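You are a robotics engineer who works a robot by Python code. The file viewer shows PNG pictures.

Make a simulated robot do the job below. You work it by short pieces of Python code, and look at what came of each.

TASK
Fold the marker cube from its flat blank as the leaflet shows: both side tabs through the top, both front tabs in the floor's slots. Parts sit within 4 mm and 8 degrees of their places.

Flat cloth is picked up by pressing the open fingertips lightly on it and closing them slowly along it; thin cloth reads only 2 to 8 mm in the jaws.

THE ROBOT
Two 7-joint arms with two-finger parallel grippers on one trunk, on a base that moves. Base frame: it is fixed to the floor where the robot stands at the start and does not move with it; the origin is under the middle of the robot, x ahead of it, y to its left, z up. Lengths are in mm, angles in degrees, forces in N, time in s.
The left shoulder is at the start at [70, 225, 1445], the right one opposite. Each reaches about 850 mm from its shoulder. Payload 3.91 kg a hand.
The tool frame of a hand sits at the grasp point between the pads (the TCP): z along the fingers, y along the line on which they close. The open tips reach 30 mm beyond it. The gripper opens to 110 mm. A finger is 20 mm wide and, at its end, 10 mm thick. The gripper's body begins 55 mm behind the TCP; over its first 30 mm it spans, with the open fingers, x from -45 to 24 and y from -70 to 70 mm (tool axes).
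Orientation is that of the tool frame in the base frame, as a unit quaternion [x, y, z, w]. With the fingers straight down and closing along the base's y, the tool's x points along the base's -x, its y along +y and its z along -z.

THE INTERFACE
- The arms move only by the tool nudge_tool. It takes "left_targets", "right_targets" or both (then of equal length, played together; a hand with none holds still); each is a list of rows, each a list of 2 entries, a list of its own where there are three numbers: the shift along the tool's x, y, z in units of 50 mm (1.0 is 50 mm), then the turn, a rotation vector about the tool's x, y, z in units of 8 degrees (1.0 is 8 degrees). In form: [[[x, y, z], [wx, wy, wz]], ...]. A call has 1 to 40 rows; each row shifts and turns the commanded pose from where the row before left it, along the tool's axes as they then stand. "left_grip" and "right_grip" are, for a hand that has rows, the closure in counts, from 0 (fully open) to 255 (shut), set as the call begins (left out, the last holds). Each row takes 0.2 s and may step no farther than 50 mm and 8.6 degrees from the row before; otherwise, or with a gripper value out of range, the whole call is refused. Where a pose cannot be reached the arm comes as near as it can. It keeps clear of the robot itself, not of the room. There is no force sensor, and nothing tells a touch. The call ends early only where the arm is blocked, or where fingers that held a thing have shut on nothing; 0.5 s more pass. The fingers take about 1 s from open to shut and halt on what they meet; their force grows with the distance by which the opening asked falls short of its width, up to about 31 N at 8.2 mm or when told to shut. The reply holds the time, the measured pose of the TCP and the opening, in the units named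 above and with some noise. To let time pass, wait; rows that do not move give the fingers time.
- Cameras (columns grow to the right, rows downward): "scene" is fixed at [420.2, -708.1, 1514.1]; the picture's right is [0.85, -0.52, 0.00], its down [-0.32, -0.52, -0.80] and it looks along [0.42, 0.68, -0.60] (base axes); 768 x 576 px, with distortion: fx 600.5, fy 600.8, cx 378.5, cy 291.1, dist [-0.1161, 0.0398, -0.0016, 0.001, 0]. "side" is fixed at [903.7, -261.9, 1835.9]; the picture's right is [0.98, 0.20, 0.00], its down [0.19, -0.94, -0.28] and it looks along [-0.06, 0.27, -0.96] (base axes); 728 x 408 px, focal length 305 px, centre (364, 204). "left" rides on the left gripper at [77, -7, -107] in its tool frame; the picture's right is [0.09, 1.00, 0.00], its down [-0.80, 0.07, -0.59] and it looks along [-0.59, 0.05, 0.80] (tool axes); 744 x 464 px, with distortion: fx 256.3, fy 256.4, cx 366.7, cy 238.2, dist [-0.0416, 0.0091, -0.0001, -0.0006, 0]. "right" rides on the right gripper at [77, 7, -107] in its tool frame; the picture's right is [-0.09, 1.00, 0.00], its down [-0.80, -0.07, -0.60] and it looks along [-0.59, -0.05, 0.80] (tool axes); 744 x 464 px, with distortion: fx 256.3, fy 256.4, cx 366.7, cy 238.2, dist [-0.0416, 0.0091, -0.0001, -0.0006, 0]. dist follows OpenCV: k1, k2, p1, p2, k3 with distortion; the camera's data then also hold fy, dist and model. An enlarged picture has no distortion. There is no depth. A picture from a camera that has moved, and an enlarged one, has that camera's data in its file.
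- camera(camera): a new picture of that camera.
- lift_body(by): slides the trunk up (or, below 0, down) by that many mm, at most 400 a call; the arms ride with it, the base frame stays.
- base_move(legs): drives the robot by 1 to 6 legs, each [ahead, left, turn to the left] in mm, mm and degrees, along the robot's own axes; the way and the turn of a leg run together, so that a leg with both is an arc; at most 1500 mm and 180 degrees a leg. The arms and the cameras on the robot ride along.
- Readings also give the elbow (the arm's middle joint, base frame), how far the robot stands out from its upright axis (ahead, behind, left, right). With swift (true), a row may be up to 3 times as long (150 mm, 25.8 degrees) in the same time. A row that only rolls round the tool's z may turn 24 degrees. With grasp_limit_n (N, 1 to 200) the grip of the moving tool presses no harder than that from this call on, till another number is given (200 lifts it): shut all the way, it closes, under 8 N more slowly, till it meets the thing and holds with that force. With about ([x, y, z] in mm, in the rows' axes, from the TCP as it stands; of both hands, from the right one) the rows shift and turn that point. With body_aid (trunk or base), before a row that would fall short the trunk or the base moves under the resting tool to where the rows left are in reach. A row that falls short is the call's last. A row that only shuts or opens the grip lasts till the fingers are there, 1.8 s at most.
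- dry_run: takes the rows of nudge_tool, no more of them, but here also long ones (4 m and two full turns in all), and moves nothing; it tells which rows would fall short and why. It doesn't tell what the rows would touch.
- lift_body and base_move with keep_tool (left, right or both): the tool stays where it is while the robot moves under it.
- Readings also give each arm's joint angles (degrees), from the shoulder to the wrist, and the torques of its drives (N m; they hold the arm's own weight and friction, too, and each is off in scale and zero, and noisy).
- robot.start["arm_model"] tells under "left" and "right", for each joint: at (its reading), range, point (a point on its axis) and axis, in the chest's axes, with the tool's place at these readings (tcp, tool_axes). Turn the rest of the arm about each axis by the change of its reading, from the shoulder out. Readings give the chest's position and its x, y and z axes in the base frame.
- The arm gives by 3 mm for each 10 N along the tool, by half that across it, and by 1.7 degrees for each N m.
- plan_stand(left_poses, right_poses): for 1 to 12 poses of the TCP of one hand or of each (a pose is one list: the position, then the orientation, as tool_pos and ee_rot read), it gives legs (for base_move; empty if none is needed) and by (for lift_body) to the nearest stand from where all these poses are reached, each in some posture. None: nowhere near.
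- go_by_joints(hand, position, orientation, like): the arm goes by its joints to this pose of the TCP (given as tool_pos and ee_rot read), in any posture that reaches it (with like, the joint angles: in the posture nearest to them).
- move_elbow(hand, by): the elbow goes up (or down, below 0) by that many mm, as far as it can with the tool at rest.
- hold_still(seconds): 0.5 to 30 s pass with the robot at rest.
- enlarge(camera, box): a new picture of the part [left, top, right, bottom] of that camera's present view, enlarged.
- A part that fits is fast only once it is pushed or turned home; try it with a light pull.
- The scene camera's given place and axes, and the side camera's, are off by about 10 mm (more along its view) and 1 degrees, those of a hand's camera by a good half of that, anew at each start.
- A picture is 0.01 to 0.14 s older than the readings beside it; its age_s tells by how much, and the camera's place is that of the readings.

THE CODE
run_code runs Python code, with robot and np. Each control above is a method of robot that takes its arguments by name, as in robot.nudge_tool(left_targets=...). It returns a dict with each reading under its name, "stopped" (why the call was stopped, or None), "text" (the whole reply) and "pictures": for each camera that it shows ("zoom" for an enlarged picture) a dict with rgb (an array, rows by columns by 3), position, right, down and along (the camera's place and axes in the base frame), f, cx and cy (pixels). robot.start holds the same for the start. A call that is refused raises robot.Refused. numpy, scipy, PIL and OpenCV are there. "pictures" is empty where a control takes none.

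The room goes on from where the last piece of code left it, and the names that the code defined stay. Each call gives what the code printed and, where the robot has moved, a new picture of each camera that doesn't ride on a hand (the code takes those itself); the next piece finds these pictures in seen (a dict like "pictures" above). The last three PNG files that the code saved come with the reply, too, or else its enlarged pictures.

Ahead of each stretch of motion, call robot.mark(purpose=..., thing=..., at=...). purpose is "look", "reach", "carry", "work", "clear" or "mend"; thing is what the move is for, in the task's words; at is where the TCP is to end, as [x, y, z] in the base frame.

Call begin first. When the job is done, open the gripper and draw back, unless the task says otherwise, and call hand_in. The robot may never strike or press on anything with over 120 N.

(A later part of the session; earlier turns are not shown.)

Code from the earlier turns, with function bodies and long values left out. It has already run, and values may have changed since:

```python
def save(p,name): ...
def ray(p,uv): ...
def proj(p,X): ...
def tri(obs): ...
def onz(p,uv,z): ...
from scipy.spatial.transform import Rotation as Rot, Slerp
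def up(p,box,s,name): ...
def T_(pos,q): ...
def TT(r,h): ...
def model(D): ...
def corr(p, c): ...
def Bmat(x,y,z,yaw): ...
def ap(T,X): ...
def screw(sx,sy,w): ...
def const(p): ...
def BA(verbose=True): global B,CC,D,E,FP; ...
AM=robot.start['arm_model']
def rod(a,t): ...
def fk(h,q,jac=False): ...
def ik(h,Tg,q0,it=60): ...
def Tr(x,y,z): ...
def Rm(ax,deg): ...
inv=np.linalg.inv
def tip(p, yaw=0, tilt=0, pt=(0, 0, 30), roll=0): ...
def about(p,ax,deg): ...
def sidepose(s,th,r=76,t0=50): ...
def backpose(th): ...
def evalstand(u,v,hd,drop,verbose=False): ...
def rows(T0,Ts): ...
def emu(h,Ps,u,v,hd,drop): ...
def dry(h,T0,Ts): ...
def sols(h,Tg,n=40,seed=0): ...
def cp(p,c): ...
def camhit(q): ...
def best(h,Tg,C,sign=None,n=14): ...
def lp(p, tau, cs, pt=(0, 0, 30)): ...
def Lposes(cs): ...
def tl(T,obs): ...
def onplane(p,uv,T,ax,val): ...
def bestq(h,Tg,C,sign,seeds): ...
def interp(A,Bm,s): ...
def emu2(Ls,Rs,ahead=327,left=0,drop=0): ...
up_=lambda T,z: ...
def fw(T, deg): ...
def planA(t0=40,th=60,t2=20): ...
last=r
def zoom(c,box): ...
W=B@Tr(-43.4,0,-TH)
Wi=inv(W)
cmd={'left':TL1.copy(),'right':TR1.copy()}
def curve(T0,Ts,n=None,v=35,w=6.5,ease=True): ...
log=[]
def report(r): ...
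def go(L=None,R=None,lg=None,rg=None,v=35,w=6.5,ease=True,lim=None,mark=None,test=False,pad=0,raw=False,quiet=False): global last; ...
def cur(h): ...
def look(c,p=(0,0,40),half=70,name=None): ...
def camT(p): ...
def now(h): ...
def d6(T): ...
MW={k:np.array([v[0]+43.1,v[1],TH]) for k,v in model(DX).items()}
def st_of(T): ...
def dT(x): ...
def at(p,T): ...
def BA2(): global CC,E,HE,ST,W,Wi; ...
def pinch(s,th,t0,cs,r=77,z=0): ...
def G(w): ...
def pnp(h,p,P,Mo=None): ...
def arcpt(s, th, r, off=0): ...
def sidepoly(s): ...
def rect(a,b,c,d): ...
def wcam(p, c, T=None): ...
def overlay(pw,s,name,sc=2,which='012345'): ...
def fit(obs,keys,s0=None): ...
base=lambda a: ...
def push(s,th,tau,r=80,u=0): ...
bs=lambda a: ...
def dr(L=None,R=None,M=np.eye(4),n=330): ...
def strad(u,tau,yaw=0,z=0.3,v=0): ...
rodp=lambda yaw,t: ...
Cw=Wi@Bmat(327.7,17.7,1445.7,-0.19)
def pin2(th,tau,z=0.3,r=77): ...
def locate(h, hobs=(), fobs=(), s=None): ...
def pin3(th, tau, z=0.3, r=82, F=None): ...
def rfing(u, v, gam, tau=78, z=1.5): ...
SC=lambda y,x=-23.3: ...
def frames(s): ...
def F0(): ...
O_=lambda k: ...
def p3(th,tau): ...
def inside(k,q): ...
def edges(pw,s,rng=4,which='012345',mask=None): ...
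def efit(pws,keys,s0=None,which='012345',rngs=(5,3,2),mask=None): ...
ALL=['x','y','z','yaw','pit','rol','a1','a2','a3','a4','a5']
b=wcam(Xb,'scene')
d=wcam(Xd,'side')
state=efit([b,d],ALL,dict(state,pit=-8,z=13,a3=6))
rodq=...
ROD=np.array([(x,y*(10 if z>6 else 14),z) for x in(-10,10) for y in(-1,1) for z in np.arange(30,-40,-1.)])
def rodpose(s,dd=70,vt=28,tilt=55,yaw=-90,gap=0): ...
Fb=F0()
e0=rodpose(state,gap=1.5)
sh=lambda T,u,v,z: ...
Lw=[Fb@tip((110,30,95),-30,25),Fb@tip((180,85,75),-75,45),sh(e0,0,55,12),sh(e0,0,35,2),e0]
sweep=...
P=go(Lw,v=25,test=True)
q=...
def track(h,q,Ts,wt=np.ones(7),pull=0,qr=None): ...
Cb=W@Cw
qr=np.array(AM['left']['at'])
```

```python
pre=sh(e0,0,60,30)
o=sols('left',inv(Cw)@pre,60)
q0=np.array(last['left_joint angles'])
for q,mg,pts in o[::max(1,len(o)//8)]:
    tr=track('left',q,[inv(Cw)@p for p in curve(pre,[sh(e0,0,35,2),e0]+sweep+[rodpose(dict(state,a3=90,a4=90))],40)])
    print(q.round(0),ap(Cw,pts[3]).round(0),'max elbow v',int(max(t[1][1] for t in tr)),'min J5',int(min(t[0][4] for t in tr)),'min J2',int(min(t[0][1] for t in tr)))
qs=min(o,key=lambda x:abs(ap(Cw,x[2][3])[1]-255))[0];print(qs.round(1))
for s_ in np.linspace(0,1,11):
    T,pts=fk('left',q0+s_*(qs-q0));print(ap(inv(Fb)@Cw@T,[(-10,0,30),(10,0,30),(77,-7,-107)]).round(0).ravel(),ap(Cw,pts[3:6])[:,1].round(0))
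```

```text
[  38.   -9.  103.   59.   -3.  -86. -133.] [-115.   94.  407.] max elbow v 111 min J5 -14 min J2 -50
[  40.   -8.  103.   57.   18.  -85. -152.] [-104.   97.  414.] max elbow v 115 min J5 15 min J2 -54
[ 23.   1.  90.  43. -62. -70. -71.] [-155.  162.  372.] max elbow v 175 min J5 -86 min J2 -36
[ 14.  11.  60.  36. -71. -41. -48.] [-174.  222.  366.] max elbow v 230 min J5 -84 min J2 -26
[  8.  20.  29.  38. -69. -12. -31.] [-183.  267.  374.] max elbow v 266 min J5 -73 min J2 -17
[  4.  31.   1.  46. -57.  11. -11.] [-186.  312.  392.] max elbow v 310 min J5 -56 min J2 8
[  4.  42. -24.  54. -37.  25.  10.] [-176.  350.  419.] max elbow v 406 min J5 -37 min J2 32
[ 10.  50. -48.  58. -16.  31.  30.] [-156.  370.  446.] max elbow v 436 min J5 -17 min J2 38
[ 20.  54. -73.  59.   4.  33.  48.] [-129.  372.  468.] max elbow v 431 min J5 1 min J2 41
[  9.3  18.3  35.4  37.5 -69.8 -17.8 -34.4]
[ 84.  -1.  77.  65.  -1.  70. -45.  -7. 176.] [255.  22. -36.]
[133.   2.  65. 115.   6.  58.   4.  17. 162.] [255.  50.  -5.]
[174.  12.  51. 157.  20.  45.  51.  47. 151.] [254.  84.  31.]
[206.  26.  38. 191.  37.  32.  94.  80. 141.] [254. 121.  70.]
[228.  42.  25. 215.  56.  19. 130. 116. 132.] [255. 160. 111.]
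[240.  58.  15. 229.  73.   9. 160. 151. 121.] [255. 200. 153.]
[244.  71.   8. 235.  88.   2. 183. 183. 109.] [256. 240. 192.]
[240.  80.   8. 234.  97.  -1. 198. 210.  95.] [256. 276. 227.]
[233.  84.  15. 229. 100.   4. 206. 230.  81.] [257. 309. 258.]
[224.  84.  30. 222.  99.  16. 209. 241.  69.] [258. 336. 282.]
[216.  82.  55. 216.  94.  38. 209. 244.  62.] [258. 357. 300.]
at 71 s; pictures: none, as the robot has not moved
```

```python
RY=-80
e0=rodpose(state,gap=1.5,yaw=RY,vt=29)
sweep=[rodpose(dict(state,a3=a,a4=(a-4)*0.42),yaw=RY,vt=29) for a in np.linspace(8,90,10)]+[rodpose(dict(state,a3=90,a4=a),yaw=RY,vt=29) for a in(45,55)]
print(ap(inv(Fb)@e0,[(0,0,30),(10,0,30),(77,-7,-107)]))
for a in sweep: print(ap(inv(Fb)@a,(0,0,30)).round(0),end='')
print()
Lw=[Fb@tip((140,15,82),-15,22),Fb@tip((205,65,80),-60,35),sh(e0,0,50,22),sh(e0,0,35,2),e0]
o=sols('left',inv(Cw)@cur('left'),60)
for q,mg,pts in o[::max(1,len(o)//10)]+[(q0,0,fk('left',q0)[1])]:
    t1=track('left',q,[inv(Cw)@p for p in curve(cur('left'),Lw,30)])
    t2=track('left',t1[-1][0],[inv(Cw)@p for p in curve(e0,sweep+[rodpose(dict(state,a3=90,a4=90),yaw=RY)],40)])
    print(q.round(0),ap(Cw,pts[3]).round(0),'elbow v',int(max(t[1][1] for t in t1)),t1[-1][1].round(0),int(max(t[1][1] for t in t2)),'J5 v',int(max(ap(Cw,fk('left',t[0])[1][4])[1] for t in t1)),t1[-1][0].round(0))
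```

```text
[[220.66  29.    15.19]
 [219.66  34.65   7.  ]
 [186.61 181.8   30.69]]
[217.  29.  30.][205.  29.  58.][189.  29.  83.][168.  29. 105.][143.  29. 121.][116.  29. 133.][ 87.  29. 164.][ 57.  29. 167.][ 21.  29. 176.][ -6.  29. 165.][-13.  29. 157.][-20.  29. 147.]
[ -3. -20.  -9.  81.  61. -48.  -7.] [-307.   79.  365.] elbow v 211 [-180.  198.  362.] 194 J5 v 321 [ 14.   7.  48.  35. -56. -25. -46.]
[ -2.  -7. -22.  82.  60. -60.   9.] [-285.  134.  349.] elbow v 244 [-183.  226.  364.] 224 J5 v 328 [ 11.  12.  28.  37. -54. -10. -32.]
[ -2.  -5. -25.  82.  59. -62.  12.] [-279.  146.  348.] elbow v 250 [-183.  230.  365.] 229 J5 v 329 [ 10.  13.  25.  37. -53.  -8. -30.]
[ -2.  -2. -27.  82.  58. -64.  16.] [-274.  157.  347.] elbow v 257 [-183.  235.  365.] 234 J5 v 329 [ 10.  14.  22.  38. -52.  -6. -27.]
[ -1.   1. -30.  83.  55. -67.  22.] [-265.  172.  346.] elbow v 266 [-184.  241.  367.] 242 J5 v 328 [  9.  16.  17.  39. -51.  -3. -24.]
[  1.  12. -38.  86.  38. -74.  47.] [-238.  219.  351.] elbow v 312 [-183.  272.  376.] 309 J5 v 321 [  7.  23.  -3.  43. -42.  10.  -6.]
[  3.  17. -40.  88.  23. -76.  65.] [-223.  241.  357.] elbow v 352 [-176.  295.  387.] 374 J5 v 313 [  8.  29. -19.  47. -31.  17.   8.]
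[  4.  20. -41.  89.   8. -77.  80.] [-210.  254.  362.] elbow v 382 [-165.  312.  400.] 418 J5 v 306 [ 10.  35. -34.  49. -20.  21.  21.]
[  8.  24. -42.  88. -12. -77. 101.] [-190.  263.  371.] elbow v 399 [-146.  324.  416.] 431 J5 v 301 [ 15.  40. -53.  51.  -5.  23.  38.]
[ 11.  25. -44.  88. -24. -76. 113.] [-175.  265.  376.] elbow v 401 [-134.  326.  425.] 429 J5 v 301 [ 18.  41. -64.  51.   2.  24.  46.]
[ 16.  27. -48.  86. -39. -74. 130.] [-150.  265.  387.] elbow v 399 [-120.  325.  434.] 424 J5 v 302 [ 23.  43. -77.  51.  12.  23.  57.]
[  4.  21. -42.  89.   8. -78.  80.] [-209.  255.  363.] elbow v 382 [-165.  312.  400.] 418 J5 v 306 [ 10.  35. -34.  49. -20.  21.  21.]
at 71 s; pictures: none, as the robot has not moved
```

```python
robot.mark(purpose='reach',thing='top panel 4',at=cmd['left'][:3,3].round(1).tolist())
r=robot.move_elbow(hand='left',by=-16);last=r;report(r);print(r['text'][-200:])
def elb(Ts,n=30):
    t=track('left',last['left_joint angles'],[inv(Cw)@p for p in curve(cur('left'),Ts,n)])
    print('max elbow v',int(max(x[1][1] for x in t)),'max J5 v',int(max(ap(Cw,fk('left',x[0])[1][4])[1] for x in t)),t[-1][0].round(0))
elb(Lw);elb(Lw+sweep,70);print(dr(L=Lw+sweep))
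P=go(Lw,v=25,test=True)
for a in P['left']: print(ap(inv(Fb)@Wi@a,[(-10,0,30),(10,0,30),(77,-7,-107)]).round(0).ravel())
```

```text
t 72.1 stopped None trunk [-940.0, 0.0]
left tip [55.  -1.7 69.8] err [-0.7 -0.1 -0.6] rot [-0.1  0.2  0.1] w 0.0 q [  1.  12. -39.  87.  39. -75.  47.] tq [7.68, 0.78, 0.76, 6.9, 0.24, -0.09, -0.22] elb [-240.  223.  347.]
right tip [-29.8 -43.3  11.1] err [1.  0.1 0.6] rot [ 0.   0.4 -0.2] w 91.9 q [  4.   3. -69.  39.  28.  34.  27.] tq [5.06, -4.26, 0.76, 5.49, 0.87, 0.81, -0.08] elb [-398. -251.  346.]
t x, y, heading: [326.1, 16.9, -0.0]
stands out: [478.0, 265.0, 351.0, 300.0]
chest position: [327.9, 15.9, 1445.3]
chest axes: [[1.0, 0.0033, -0.0022], [-0.0033, 1.0, -0.0001], [0.0022, 0.0001, 1.0]]
max elbow v 311 max J5 v 322 [  7.  23.  -2.  43. -42.  10.  -7.]
max elbow v 312 max J5 v 321 [-42.   9.  -0. 113. -28. -15.  -4.]
every row is in reach
22 every row is in reach
[ 98.   2.  76.  79.   3.  69. -31.   0. 175.]
[112.   4.  79.  94.   6.  73. -17.   9. 177.]
[128.   6.  83. 109.   9.  76.  -2.  19. 180.]
[142.  10.  85. 124.  14.  78.  13.  31. 181.]
[153.  15.  86. 135.  20.  78.  24.  47. 179.]
[162.  21.  86. 145.  28.  78.  35.  64. 177.]
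[172.  27.  86. 155.  36.  78.  47.  84. 174.]
[180.  34.  86. 165.  43.  77.  60. 104. 171.]
[188.  40.  86. 174.  51.  77.  75. 124. 167.]
[195.  45.  86. 183.  58.  76.  90. 143. 162.]
[201.  50.  86. 191.  64.  76. 105. 160. 157.]
[206.  55.  86. 197.  69.  75. 119. 175. 152.]
[210.  59.  85. 203.  74.  74. 133. 189. 145.]
[214.  64.  81. 208.  78.  68. 147. 204. 129.]
[217.  68.  74. 213.  81.  59. 162. 217. 107.]
[220.  71.  64. 217.  83.  49. 176. 226.  83.]
[221.  73.  53. 219.  85.  37. 184. 231.  63.]
[222.  73.  42. 220.  84.  26. 187. 231.  50.]
[222.  61.  27. 220.  73.  10. 187. 220.  34.]
[222.  49.  24. 220.  60.   8. 187. 207.  32.]
[222.  36.  24. 220.  47.   7. 187. 194.  31.]
[222.  23.  23. 220.  35.   7. 187. 182.  31.]
at 72 s; pictures: scene, side
```

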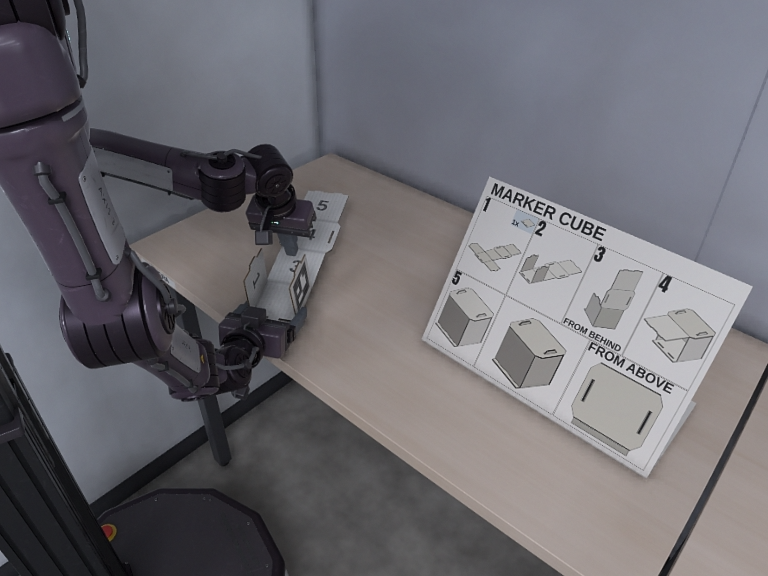

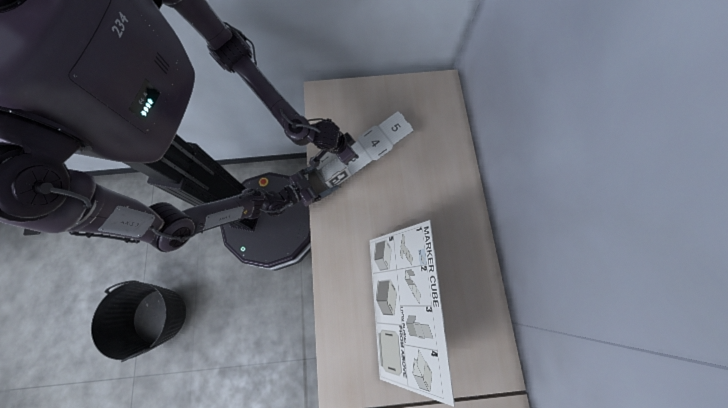

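```python
def rodpose(s,dd=58,vt=29,tilt=55,yaw=-80,gap=0):
    F=frames(s);Fh=Bmat(s['x'],s['y'],0,s['yaw']);P4=inv(Fh)@F['4']
    T=tip((0,vt,0),yaw,tilt);X=ap(T,ROD);X=X[X[:,1]<=56];ax=ap(T,(0,0,15))
    n=P4[:3,2];t=P4[:3,0];o=ap(P4,(135+dd,45,-gap))
    s_=n*(o@n-(X@n).max())+t*((o-ax)@t);s_[1]=0
    return Fh@Tr(*s_)@T
e0=rodpose(state,dd=72,gap=1);print(ap(inv(Fb)@e0,[(0,0,30),(10,0,30),(77,-7,-107)]))
e0=sh(e0,0,0,max(0,6-ap(e0,(10,0,30))[2]))
Lw=[Fb@tip((135,15,82),-15,22),Fb@tip((195,65,80),-60,35),sh(e0,0,50,22),sh(e0,0,35,3),e0]
elb(Lw)
r=go(Lw,v=25,lg=255,lim=200,mark=('reach','top panel 4'))
sw=lambda a:rodpose(dict(state,a3=a,a4=(a-4)*0.4),dd=np.interp(a,[4,50],[72,60]))
S1=[sw(a) for a in np.linspace(9,50,6)]
elb(S1)
r=go(S1,v=16,mark=('work','back panel 3'))
Xb=look('scene',(30,-10,120),125,'b.png')
Xd=look('side',(30,-10,110),75,'a.png')
```

```text
[[211.14  29.    13.77]
 [210.14  34.65   5.58]
 [177.09 181.8   29.27]]
max elbow v 315 max J5 v 317 [  5.  23.  -4.  46. -40.  10.  -5.]
t 77.0 stopped None trunk [-940.0, 0.0]
left tip [165.7  81.7  14.4] err [ 0.8 -1.2  0.2] rot [-0.1 -0.1 -0. ] w 0.0 q [  5.  24.  -4.  48. -40.  10.  -4.] tq [7.58, 8.05, 2.41, 5.84, -0.33, 0.51, -0.22] elb [-197.  278.  370.]
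right tip [-29.5 -42.9  11.1] err [1.3 0.6 0.6] rot [ 0.   0.4 -0.2] w 91.9 q [  4.   3. -69.  39.  28.  34.  27.] tq [5.0, -4.4, 0.45, 4.93, 0.67, 0.77, -0.15] elb [-398. -251.  346.]
max elbow v 317 max J5 v 273 [-22.  22.   6.  96. -39. -10.  11.]
t 80.5 stopped None trunk [-940.0, 0.0]
left tip [ 92.7  47.4 138.6] err [ 0.9 -0.1  0. ] rot [-0.1 -0.1 -0. ] w 0.0 q [-22.  23.   6.  97. -39. -10.  11.] tq [4.08, 5.54, 1.93, 7.62, 0.06, 0.64, -0.28] elb [-319.  323.  381.]
right tip [-28.7 -42.8  12. ] err [2.1 0.6 1.6] rot [ 0.5  0.5 -0.4] w 91.9 q [  4.   3. -69.  39.  28.  34.  27.] tq [4.24, -4.09, 0.16, 4.77, 0.54, 0.28, -0.37] elb [-395. -250.  344.]
at 81 s; pictures: scene, side, b.png, a.png
```

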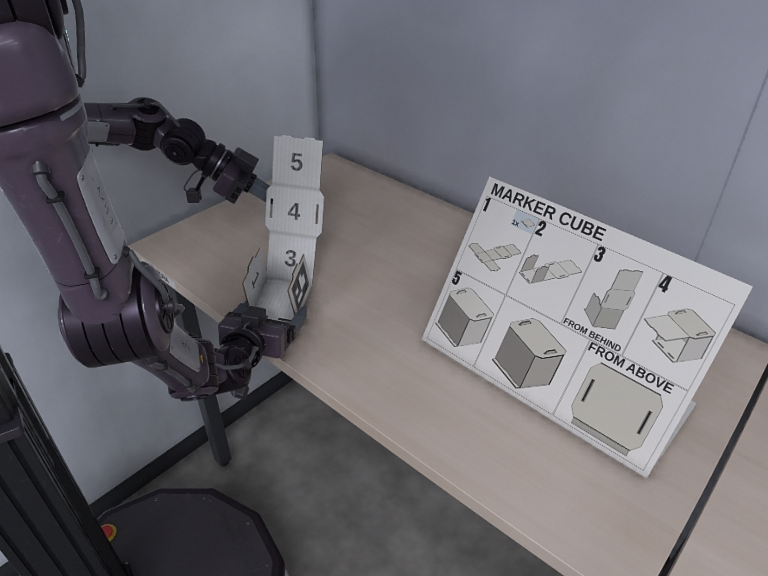

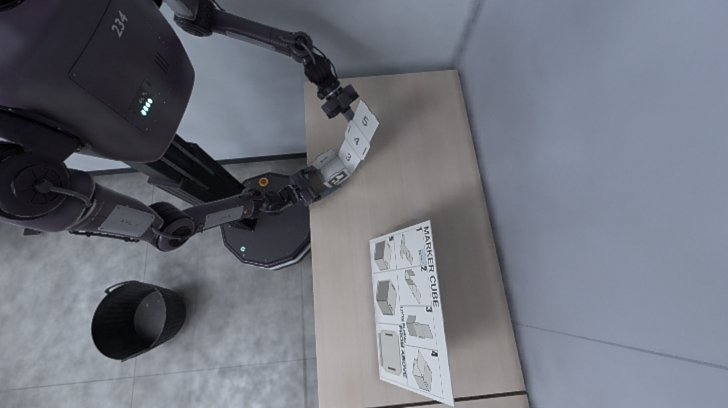

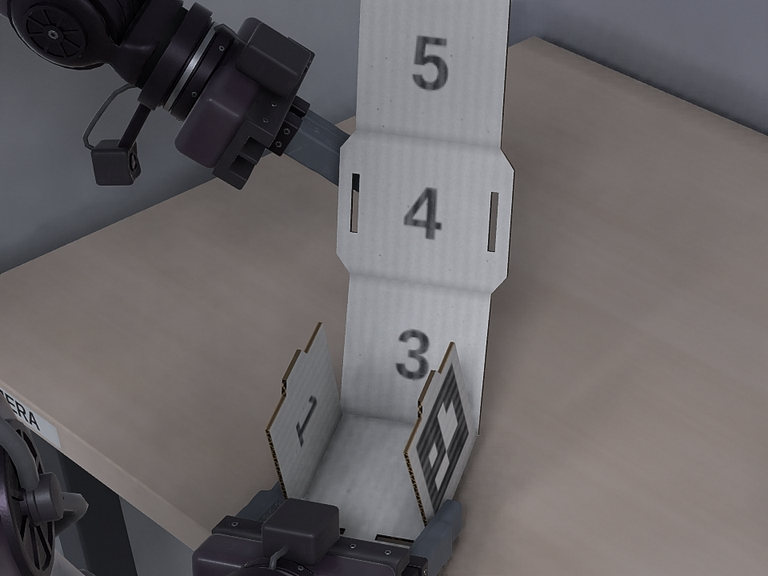

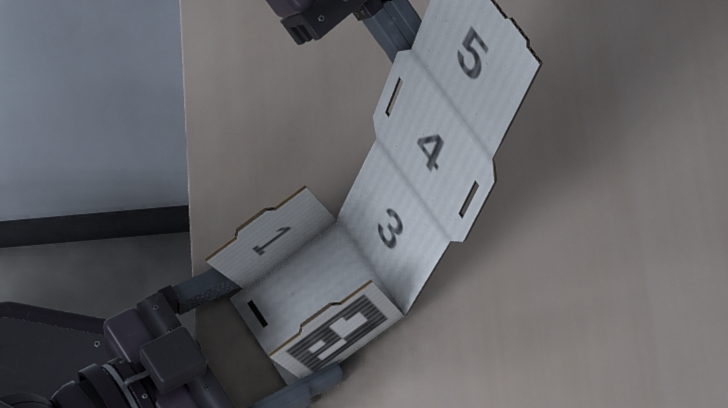

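```python
b=wcam(Xb,'scene');d=wcam(Xd,'side')
s1=fit([(b,'4',MW['4h'],(514,168)),(b,'4',MW['4g'],(507,277)),(b,'4',MW['4b'],(336,254)),(b,'4',MW['4c'],(340,148)),(b,'1',MW['1bl'],(322,322)),(b,'1',MW['1fl'],(270,432)),(b,'2',O_('2br'),(455,342)),(b,'2',O_('2fr'),(407,453)),(d,'5',MW['5r'],(540,64)),(d,'4',MW['4g'],(463,242)),(d,'4',MW['4c'],(399,51)),(d,'1',MW['1bl'],(306,187)),(d,'1',MW['1fl'],(206,262)),(d,'2',O_('2br'),(373,282))],ALL,dict(state,a3=40,a4=15))
state=efit([b,d],ALL,s1);overlay(b,state,'a.png')
print(ap(inv(Fb)@frames(state)['0'],[(-56,45,0),(-56,-45,0),(-43,45,1.5),(-23,45,1.5),(45,45,0)]))
print(ap(inv(Fb)@cur('right'),[(10,46,30),(-10,46,30)]))
```

```text
{'x': -12.03, 'y': -36.37, 'z': 22.82, 'yaw': 25.56, 'pit': -13.31, 'rol': -0.29, 'a1': 92.23, 'a2': 91.79, 'a3': 51.13, 'a4': 3.04, 'a5': 2.14} rms 0.53
{'x': -12.92, 'y': -35.56, 'z': 23.05, 'yaw': 25.41, 'pit': -13.05, 'rol': -0.01, 'a1': 92.73, 'a2': 91.39, 'a3': 50.47, 'a4': 5.63, 'a5': -0.15} n 769 med 0.23
[[-53.56  45.34   0.24]
 [-54.24 -44.66   0.25]
 [-41.24  45.25   4.64]
 [-21.75  45.1    9.15]
 [ 44.83  44.6   23.04]]
[[-21.91  46.67   0.7 ]
 [-17.75  46.65  20.26]]
at 81 s; pictures: a.png
```

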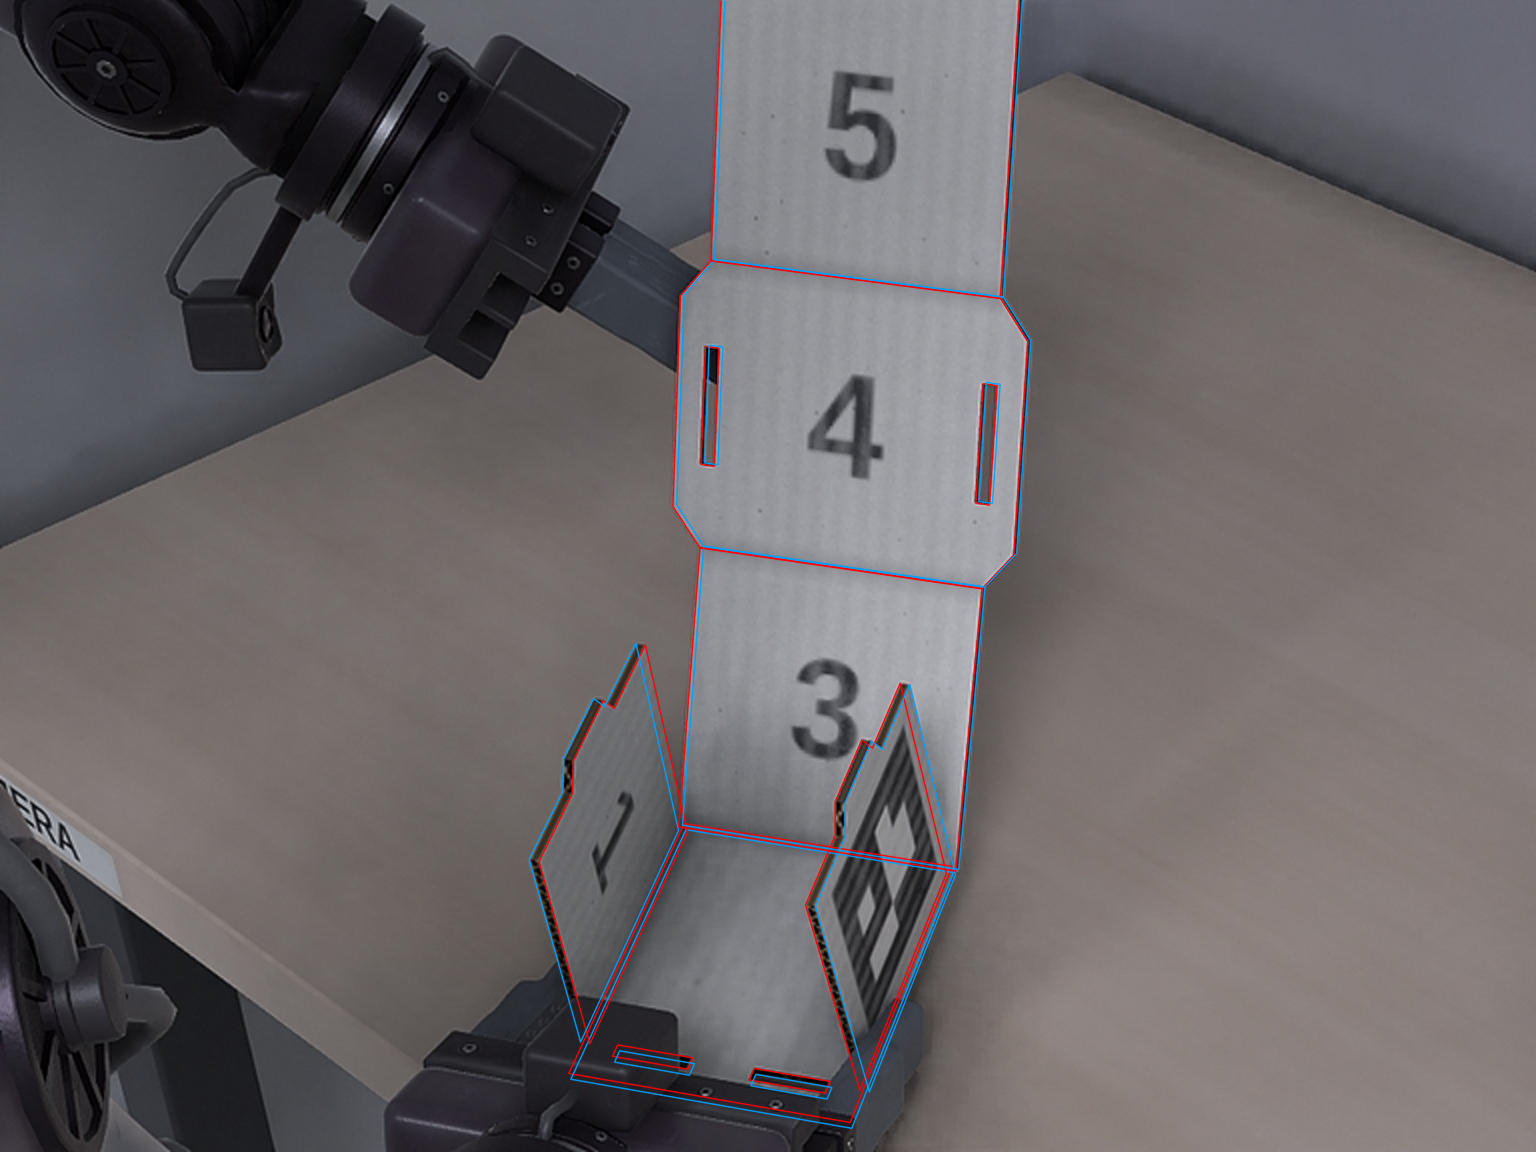

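```python
def st(pit,a3,a4,**k): return dict(state,pit=pit,z=101*np.sin(np.radians(-pit)),a3=a3,a4=a4,**k)
print(ap(inv(frames(state)['4'])@cur('left'),(0,0,15))-[135,0,0])
S2=[rodpose(st(p,a,b_),dd=dd) for p,a,b_,dd in[(-13,60,10,57),(-13,72,18,55),(-12.5,83,32,54),(-12,88,48,53),(-11,89,64,52)]]
for a in [cur('left')]+S2: print(ap(inv(Fb)@a,(0,0,30)).round(0),end='')
elb(S2)
r=go(S2,v=16,mark=('work','back panel 3 and top panel 4'))
Xb=look('scene',(-25,-40,80),75,'b.png')
Xd=look('side',(-25,-40,80),62,'a.png')
Xc=robot.camera(camera='left')['pictures']['left'];save(Xc,'c.png')
```

```text
[ 54.72  42.1  -23.94]
[130.  29. 139.][101.  28. 156.][ 59.  28. 163.][ 20.  29. 158.][ -3.  29. 148.][-14.  29. 134.]max elbow v 321 max J5 v 248 [-40.  13.  -2. 110. -26. -12.  -1.]
t 83.5 stopped None trunk [-940.0, 0.0]
left tip [-35.8 -15.7 135.1] err [ 1.5 -0.7  0.7] rot [-0.2 -0.1 -0.1] w 0.0 q [-40.  12.  -2. 110. -26. -12.  -2.] tq [-2.36, 2.49, -1.47, 6.54, -0.95, 0.29, -0.25] elb [-420.  299.  409.]
right tip [-29.3 -43.   13.3] err [1.5 0.4 2.8] rot [ 0.5  0.2 -0.1] w 91.9 q [  4.   3. -69.  39.  28.  34.  27.] tq [4.61, -3.24, 0.19, 4.4, 0.28, -0.19, -0.28] elb [-396. -251.  344.]
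at 83 s; pictures: scene, side, b.png, a.png, c.png
```

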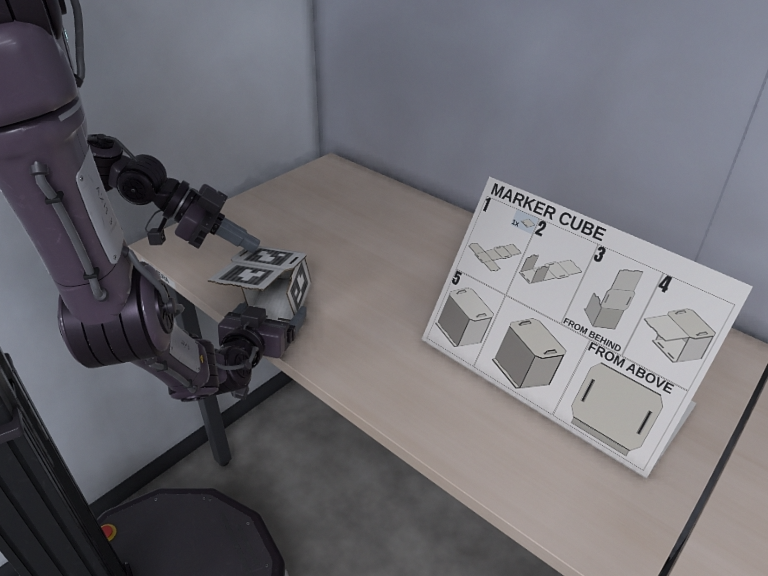

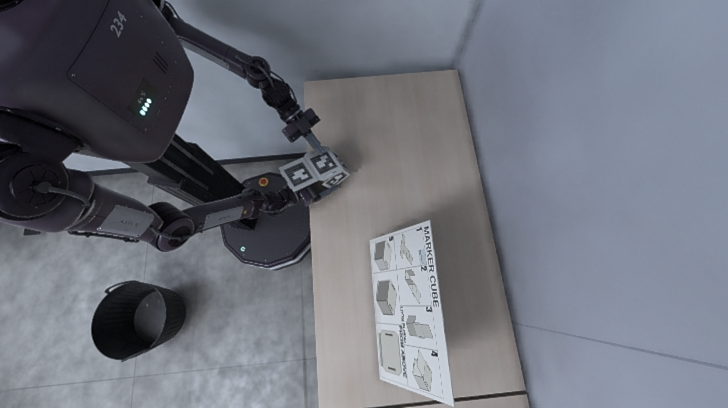

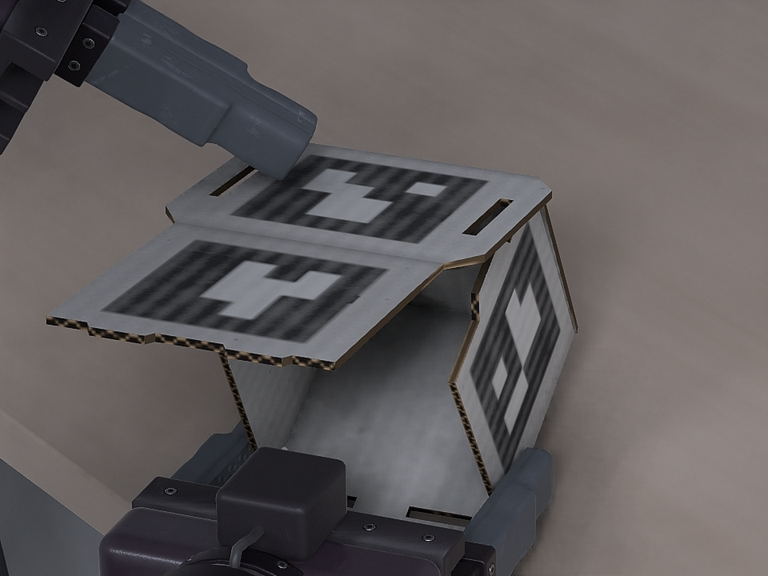

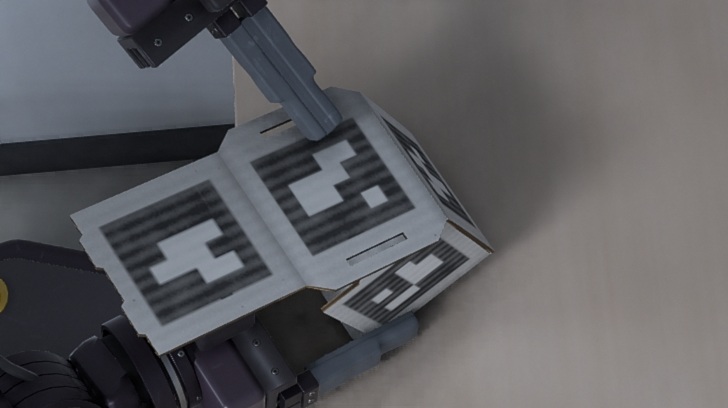

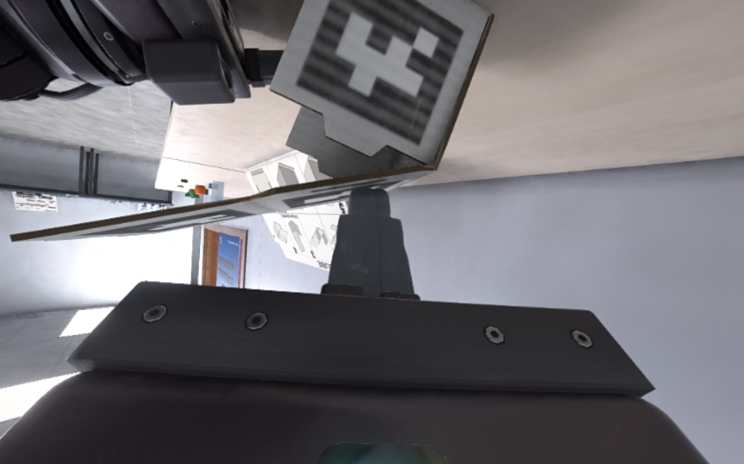

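```python
b=wcam(Xb,'scene');d=wcam(Xd,'side')
s1=fit([(b,'5',O_('5l'),(46,317)),(b,'5',O_('5r'),(334,361)),(b,'4',O_('4h'),(486,256)),(b,'4',O_('4g'),(552,190)),(b,'4',O_('4c'),(165,207)),(b,'2',O_('2fr'),(456,384)),(b,'3',(45,-46.5,0),(579,331)),(b,'0',MW['s2b'],(410,508)),(d,'5',O_('5l'),(70,215)),(d,'5',O_('5r'),(158,354)),(d,'4',O_('4g'),(441,240)),(d,'2',O_('2fr'),(323,313)),(d,'3',(45,-46.5,0),(494,250))],['x','y','z','yaw','pit','rol','a2','a3','a4','a5'],st(-17,89,62))
state=efit([b,d],ALL,s1);overlay(b,state,'a.png')
print(ap(inv(Fb)@frames(state)['0'],[(-56,45,0),(-56,-45,0),(-43,45,1.5),(-23,45,1.5),(45,45,0)]))
print(ap(inv(frames(state)['4'])@cur('left'),[(10,10,30),(10,-10,30)])-[135,0,0],ap(inv(Fb)@cur('left'),[(10,10,30),(10,-10,30)]))
```

```text
{'x': -15.22, 'y': -36.87, 'z': 28.37, 'yaw': 25.6, 'pit': -16.43, 'rol': -0.4, 'a2': 91.06, 'a3': 90.03, 'a4': 58.3, 'a5': -0.67} rms 0.91
{'x': -14.97, 'y': -36.0, 'z': 29.59, 'yaw': 25.47, 'pit': -16.78, 'rol': -0.04, 'a1': 93.21, 'a2': 91.15, 'a3': 90.37, 'a4': 57.5, 'a5': -0.34} n 621 med 0.32
[[-53.95  45.77   0.41]
 [-54.54 -44.23   0.46]
 [-41.94  45.7    5.59]
 [-22.79  45.58  11.37]
 [ 42.75  45.16  29.56]]
[[22.04 35.83 -1.97]
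 [41.04 32.38  3.25]] [[ -4.62  36.36 126.18]
 [-24.34  33.03 126.18]]
at 83 s; pictures: a.png
```

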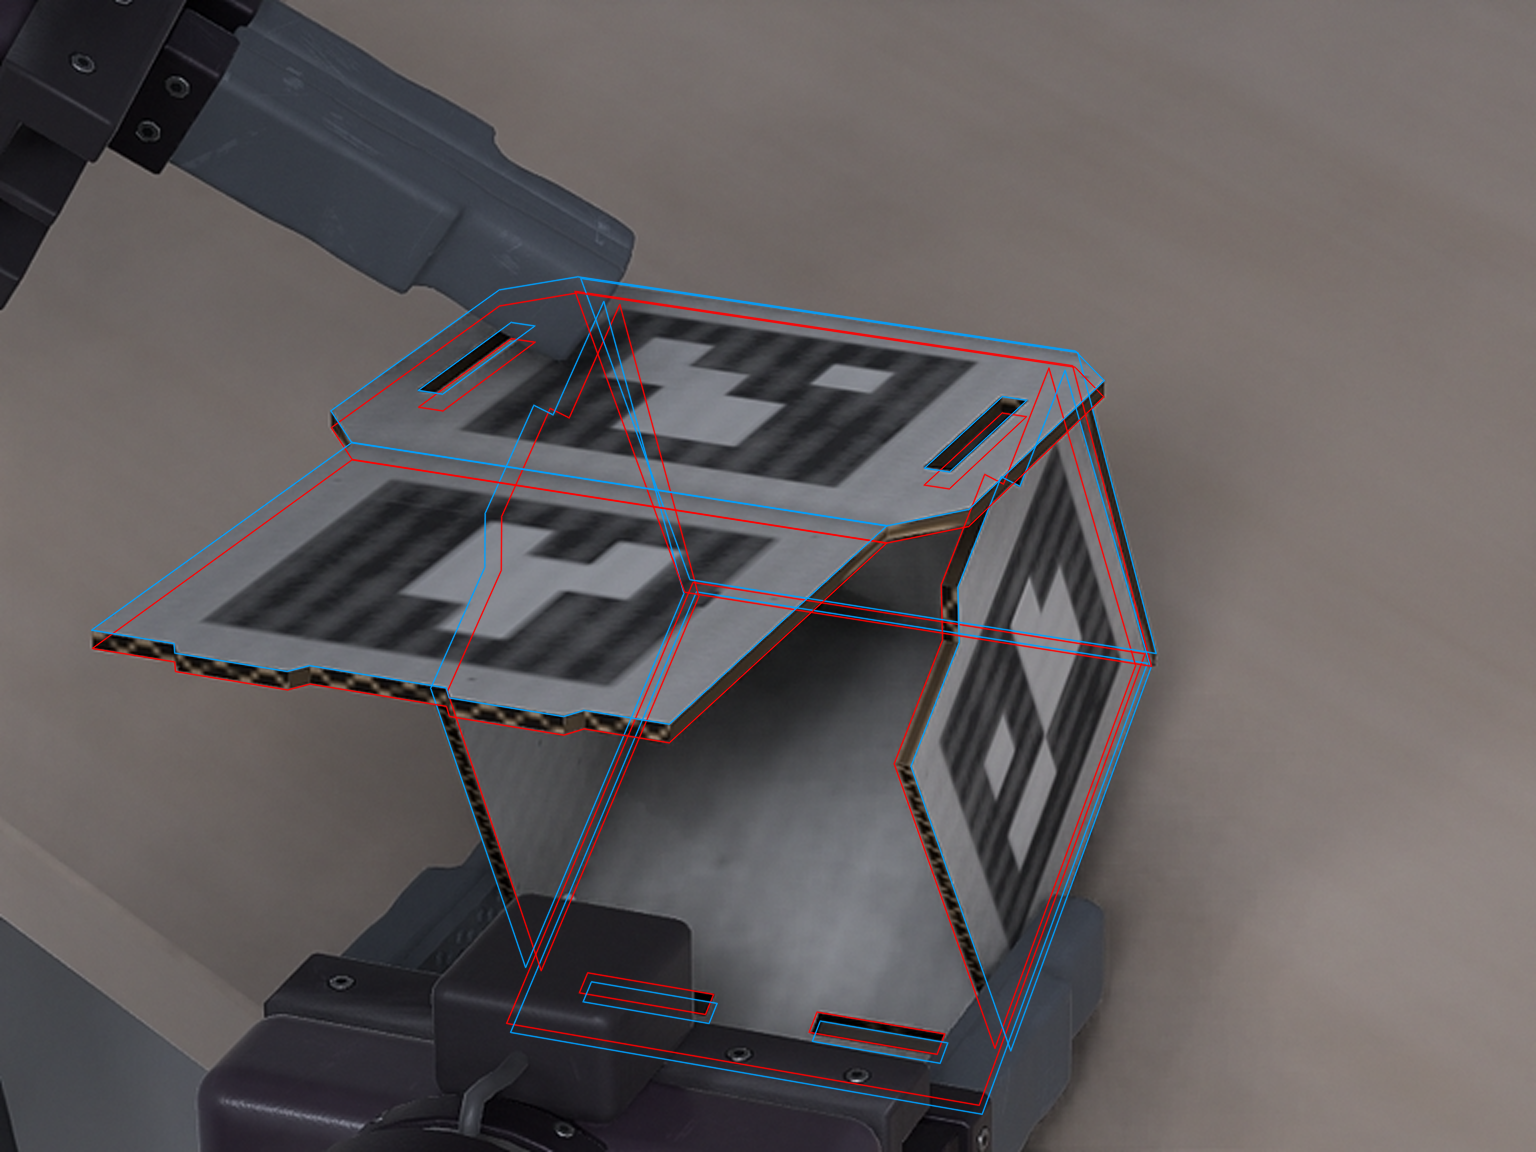

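```python
Tl=locate('left',[],[(b,screw(1,-1,0)(E),(74.5,66)),(b,screw(-1,-1,0)(E),(89,43.5))])
cmd['left']=W@Tl
def lc_(u,z,v=33,yaw=-80,tilt=55): return Fb@tip((u,v,z),yaw,tilt,(10,-10,30))
print(ap(inv(Fb)@Tl,(10,-10,30)))
r=go(R=[cur('right')],L=[lc_(-16,123),lc_(-6,116)],rg=255,lg=255,lim=5,v=5,mark=('mend','box, pitched in the grip'))
def shots():
    global b,d,Xb,Xd,Xc
    Xb=look('scene',(-25,-40,65),72,'b.png');Xd=look('side',(-25,-40,70),62,'a.png')
    Xc=robot.camera(camera='left')['pictures']['left'];save(Xc,'c.png')
    b=wcam(Xb,'scene');d=wcam(Xd,'side')
shots()
```

```text
locate rms 0.74 tip err [ 1.72 -1.52  1.85] rot [-0.23 -0.15 -0.14]
[-23.44  30.9  128.  ]
t 84.9 stopped None trunk [-940.0, 0.0]
left tip [-22.5  -6.  122.2] err [-1.7  1.  -2. ] rot [-0.   0.2  0.1] w 0.0 q [-38.  13.  -1. 107. -27. -12.  -1.] tq [-1.26, 3.61, 0.3, 6.21, -0.21, 0.01, -0.27] elb [-404.  298.  404.]
right tip [-29.7 -42.5   9.8] err [ 1.   0.9 -0.7] rot [-0.5  0.5  0.2] w 92.3 q [  4.   3. -70.  39.  28.  33.  27.] tq [6.59, -3.68, 1.07, 6.22, 1.26, 1.07, 0.11] elb [-399. -250.  347.]
at 85 s; pictures: scene, side, b.png, a.png, c.png
```

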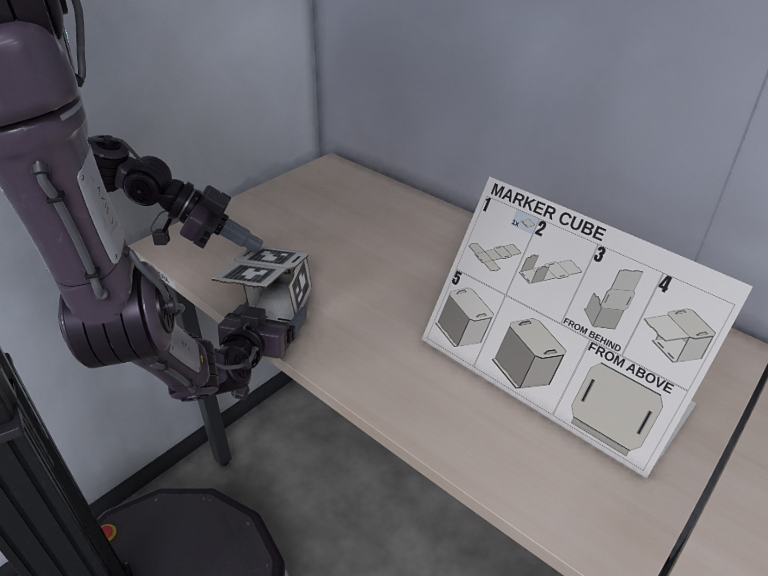

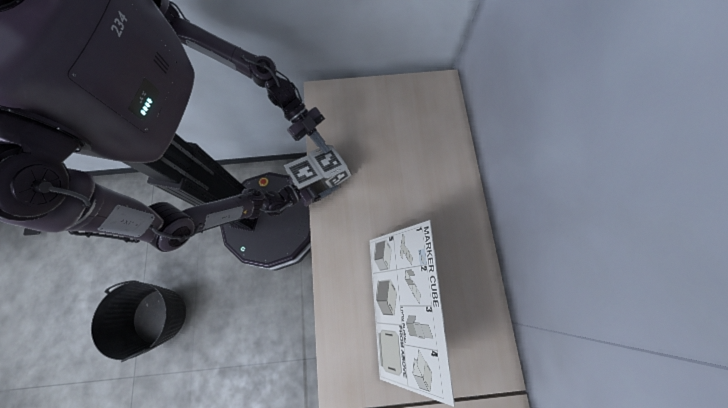

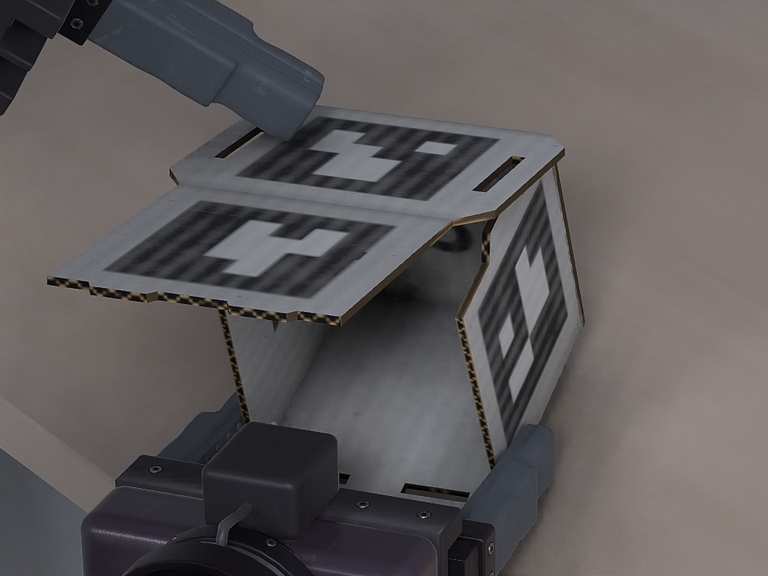

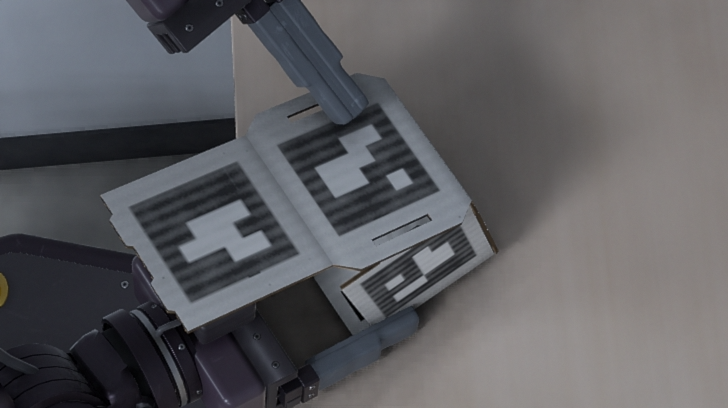

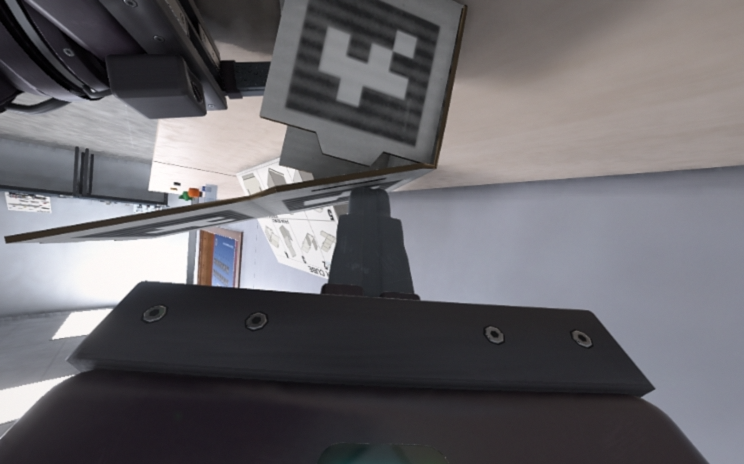

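```python
def quick(p5l,p5r,p4g,p2fr,p3,q5l,q5r,q2fr,q3,keys=['x','y','z','yaw','pit','rol','a2','a3','a4','a5']):
    return fit([(b,'5',O_('5l'),p5l),(b,'5',O_('5r'),p5r),(b,'4',O_('4g'),p4g),(b,'2',O_('2fr'),p2fr),(b,'3',(45,-46.5,0),p3),(d,'5',O_('5l'),q5l),(d,'5',O_('5r'),q5r),(d,'2',O_('2fr'),q2fr),(d,'3',(45,-46.5,0),q3)],keys)
s1=quick((47,278),(341,316),(565,148),(463,320),(585,324),(100,195),(186,330),(342,290),(498,249))
for a1 in(90,91.5): s2=efit([b,d],ALL,dict(s1,a1=a1))
state=s2;overlay(b,state,'a.png')
print(ap(inv(Fb)@frames(state)['0'],[(-56,45,0),(-56,-45,0),(45,45,0)]))
```

```text
{'x': -13.17, 'y': -35.42, 'z': 13.13, 'yaw': 25.88, 'pit': -7.13, 'rol': -1.79, 'a2': 90.64, 'a3': 90.71, 'a4': 62.98, 'a5': 5.41} rms 1.02
{'x': -12.98, 'y': -35.16, 'z': 14.67, 'yaw': 25.56, 'pit': -7.34, 'rol': -1.56, 'a1': 92.7, 'a2': 90.53, 'a3': 90.36, 'a4': 66.36, 'a5': -0.29} n 620 med 0.3
{'x': -12.98, 'y': -35.16, 'z': 14.67, 'yaw': 25.56, 'pit': -7.34, 'rol': -1.56, 'a1': 92.7, 'a2': 90.53, 'a3': 90.36, 'a4': 66.36, 'a5': -0.29} n 620 med 0.3
[[-55.19  45.57   0.56]
 [-55.93 -44.39   3.  ]
 [ 44.98  45.1   13.46]]
at 85 s; pictures: a.png
```

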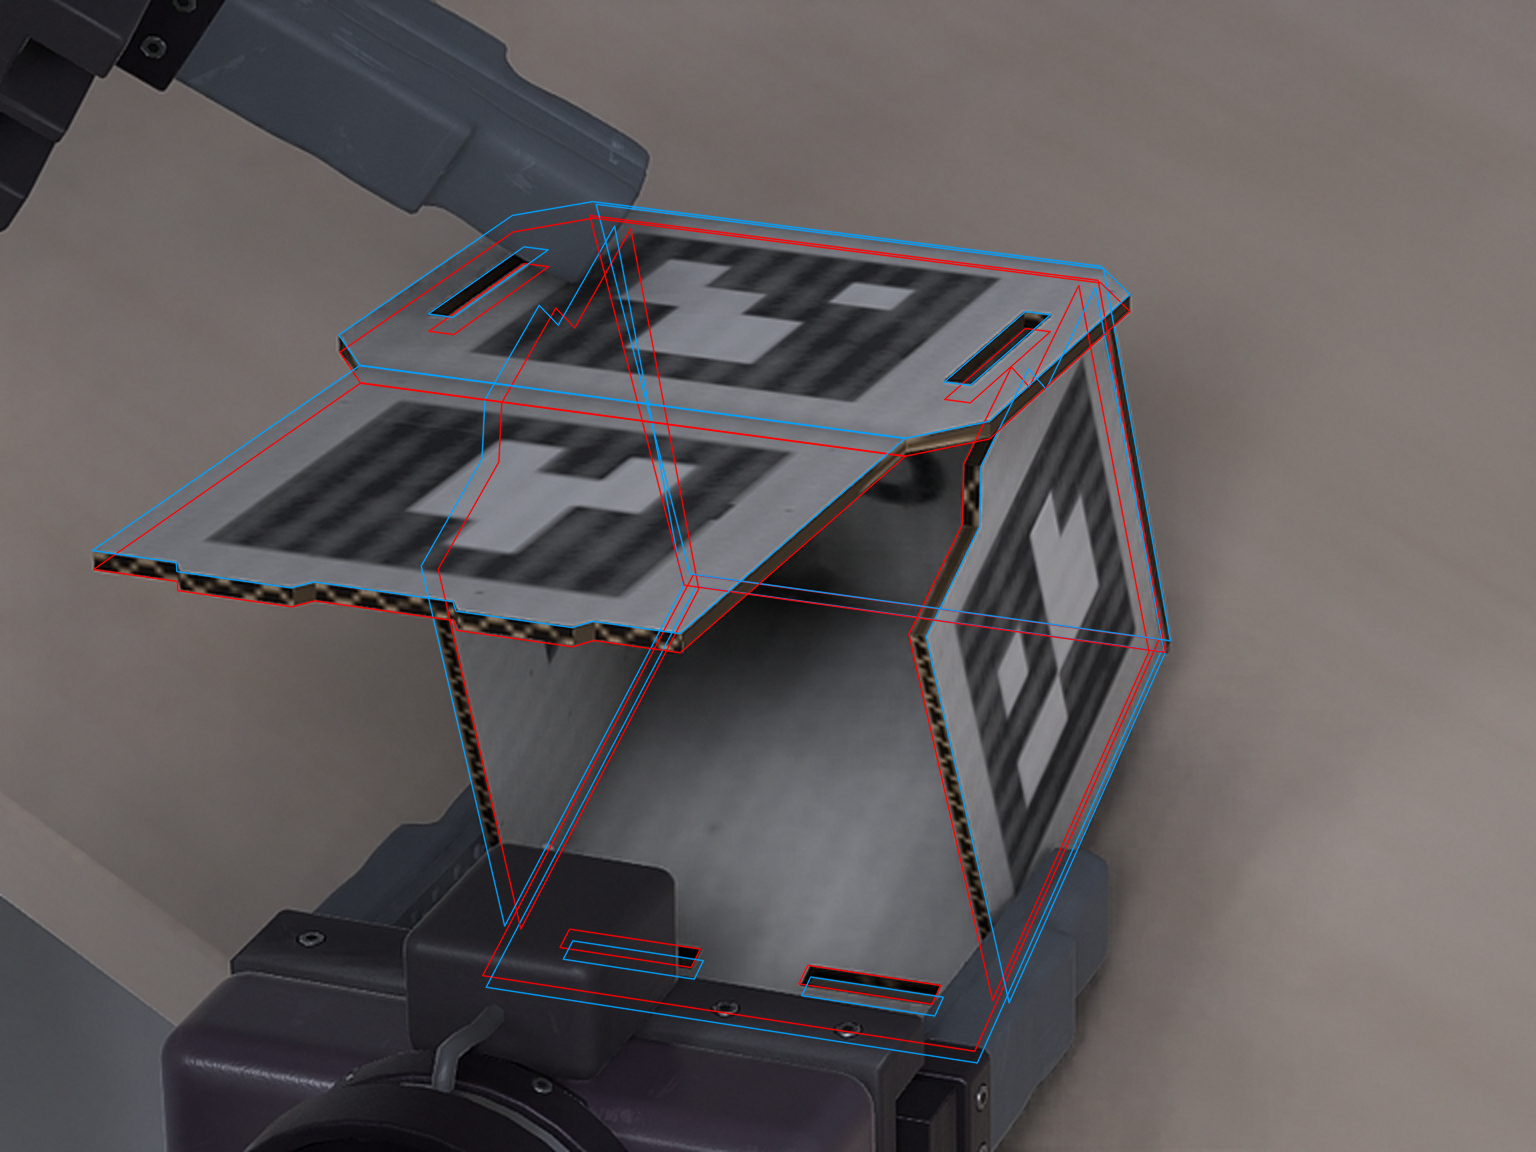

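```python
cmd['left']=W@Tr(-1.2,0.8,-1.4)@cur('left')
print(ap(inv(Fb)@cur('left'),(10,-10,30)))
r=go(R=[cur('right')],rg=255,lim=2.5,raw=True,quiet=True)
r=go(L=[lc_(-4,113,15),lc_(0,110.5,-2)],lg=255,lim=200,v=6,mark=('work','top panel 4'))
shots()
```

```text
[ -6.73  34.24 114.6 ]
t 87.8 stopped None trunk [-940.0, 0.0]
left tip [  0.8 -35.4 118.4] err [ 1.   0.5 -0.3] rot [0.2 0.2 0.3] w 0.0 q [-32.  12.  -4. 103. -26. -15.  -2.] tq [0.79, 1.68, -1.41, 7.07, -0.51, 0.43, -0.32] elb [-385.  283.  386.]
right tip [-29.3 -44.2  10.1] err [ 1.5 -0.8 -0.4] rot [ 0.2  0.6 -0.5] w 92.5 q [  4.   2. -69.  38.  28.  34.  27.] tq [5.24, -6.23, -0.39, 6.89, 0.75, 1.42, -0.23] elb [-397. -250.  348.]
at 88 s; pictures: scene, side, b.png, a.png, c.png
```

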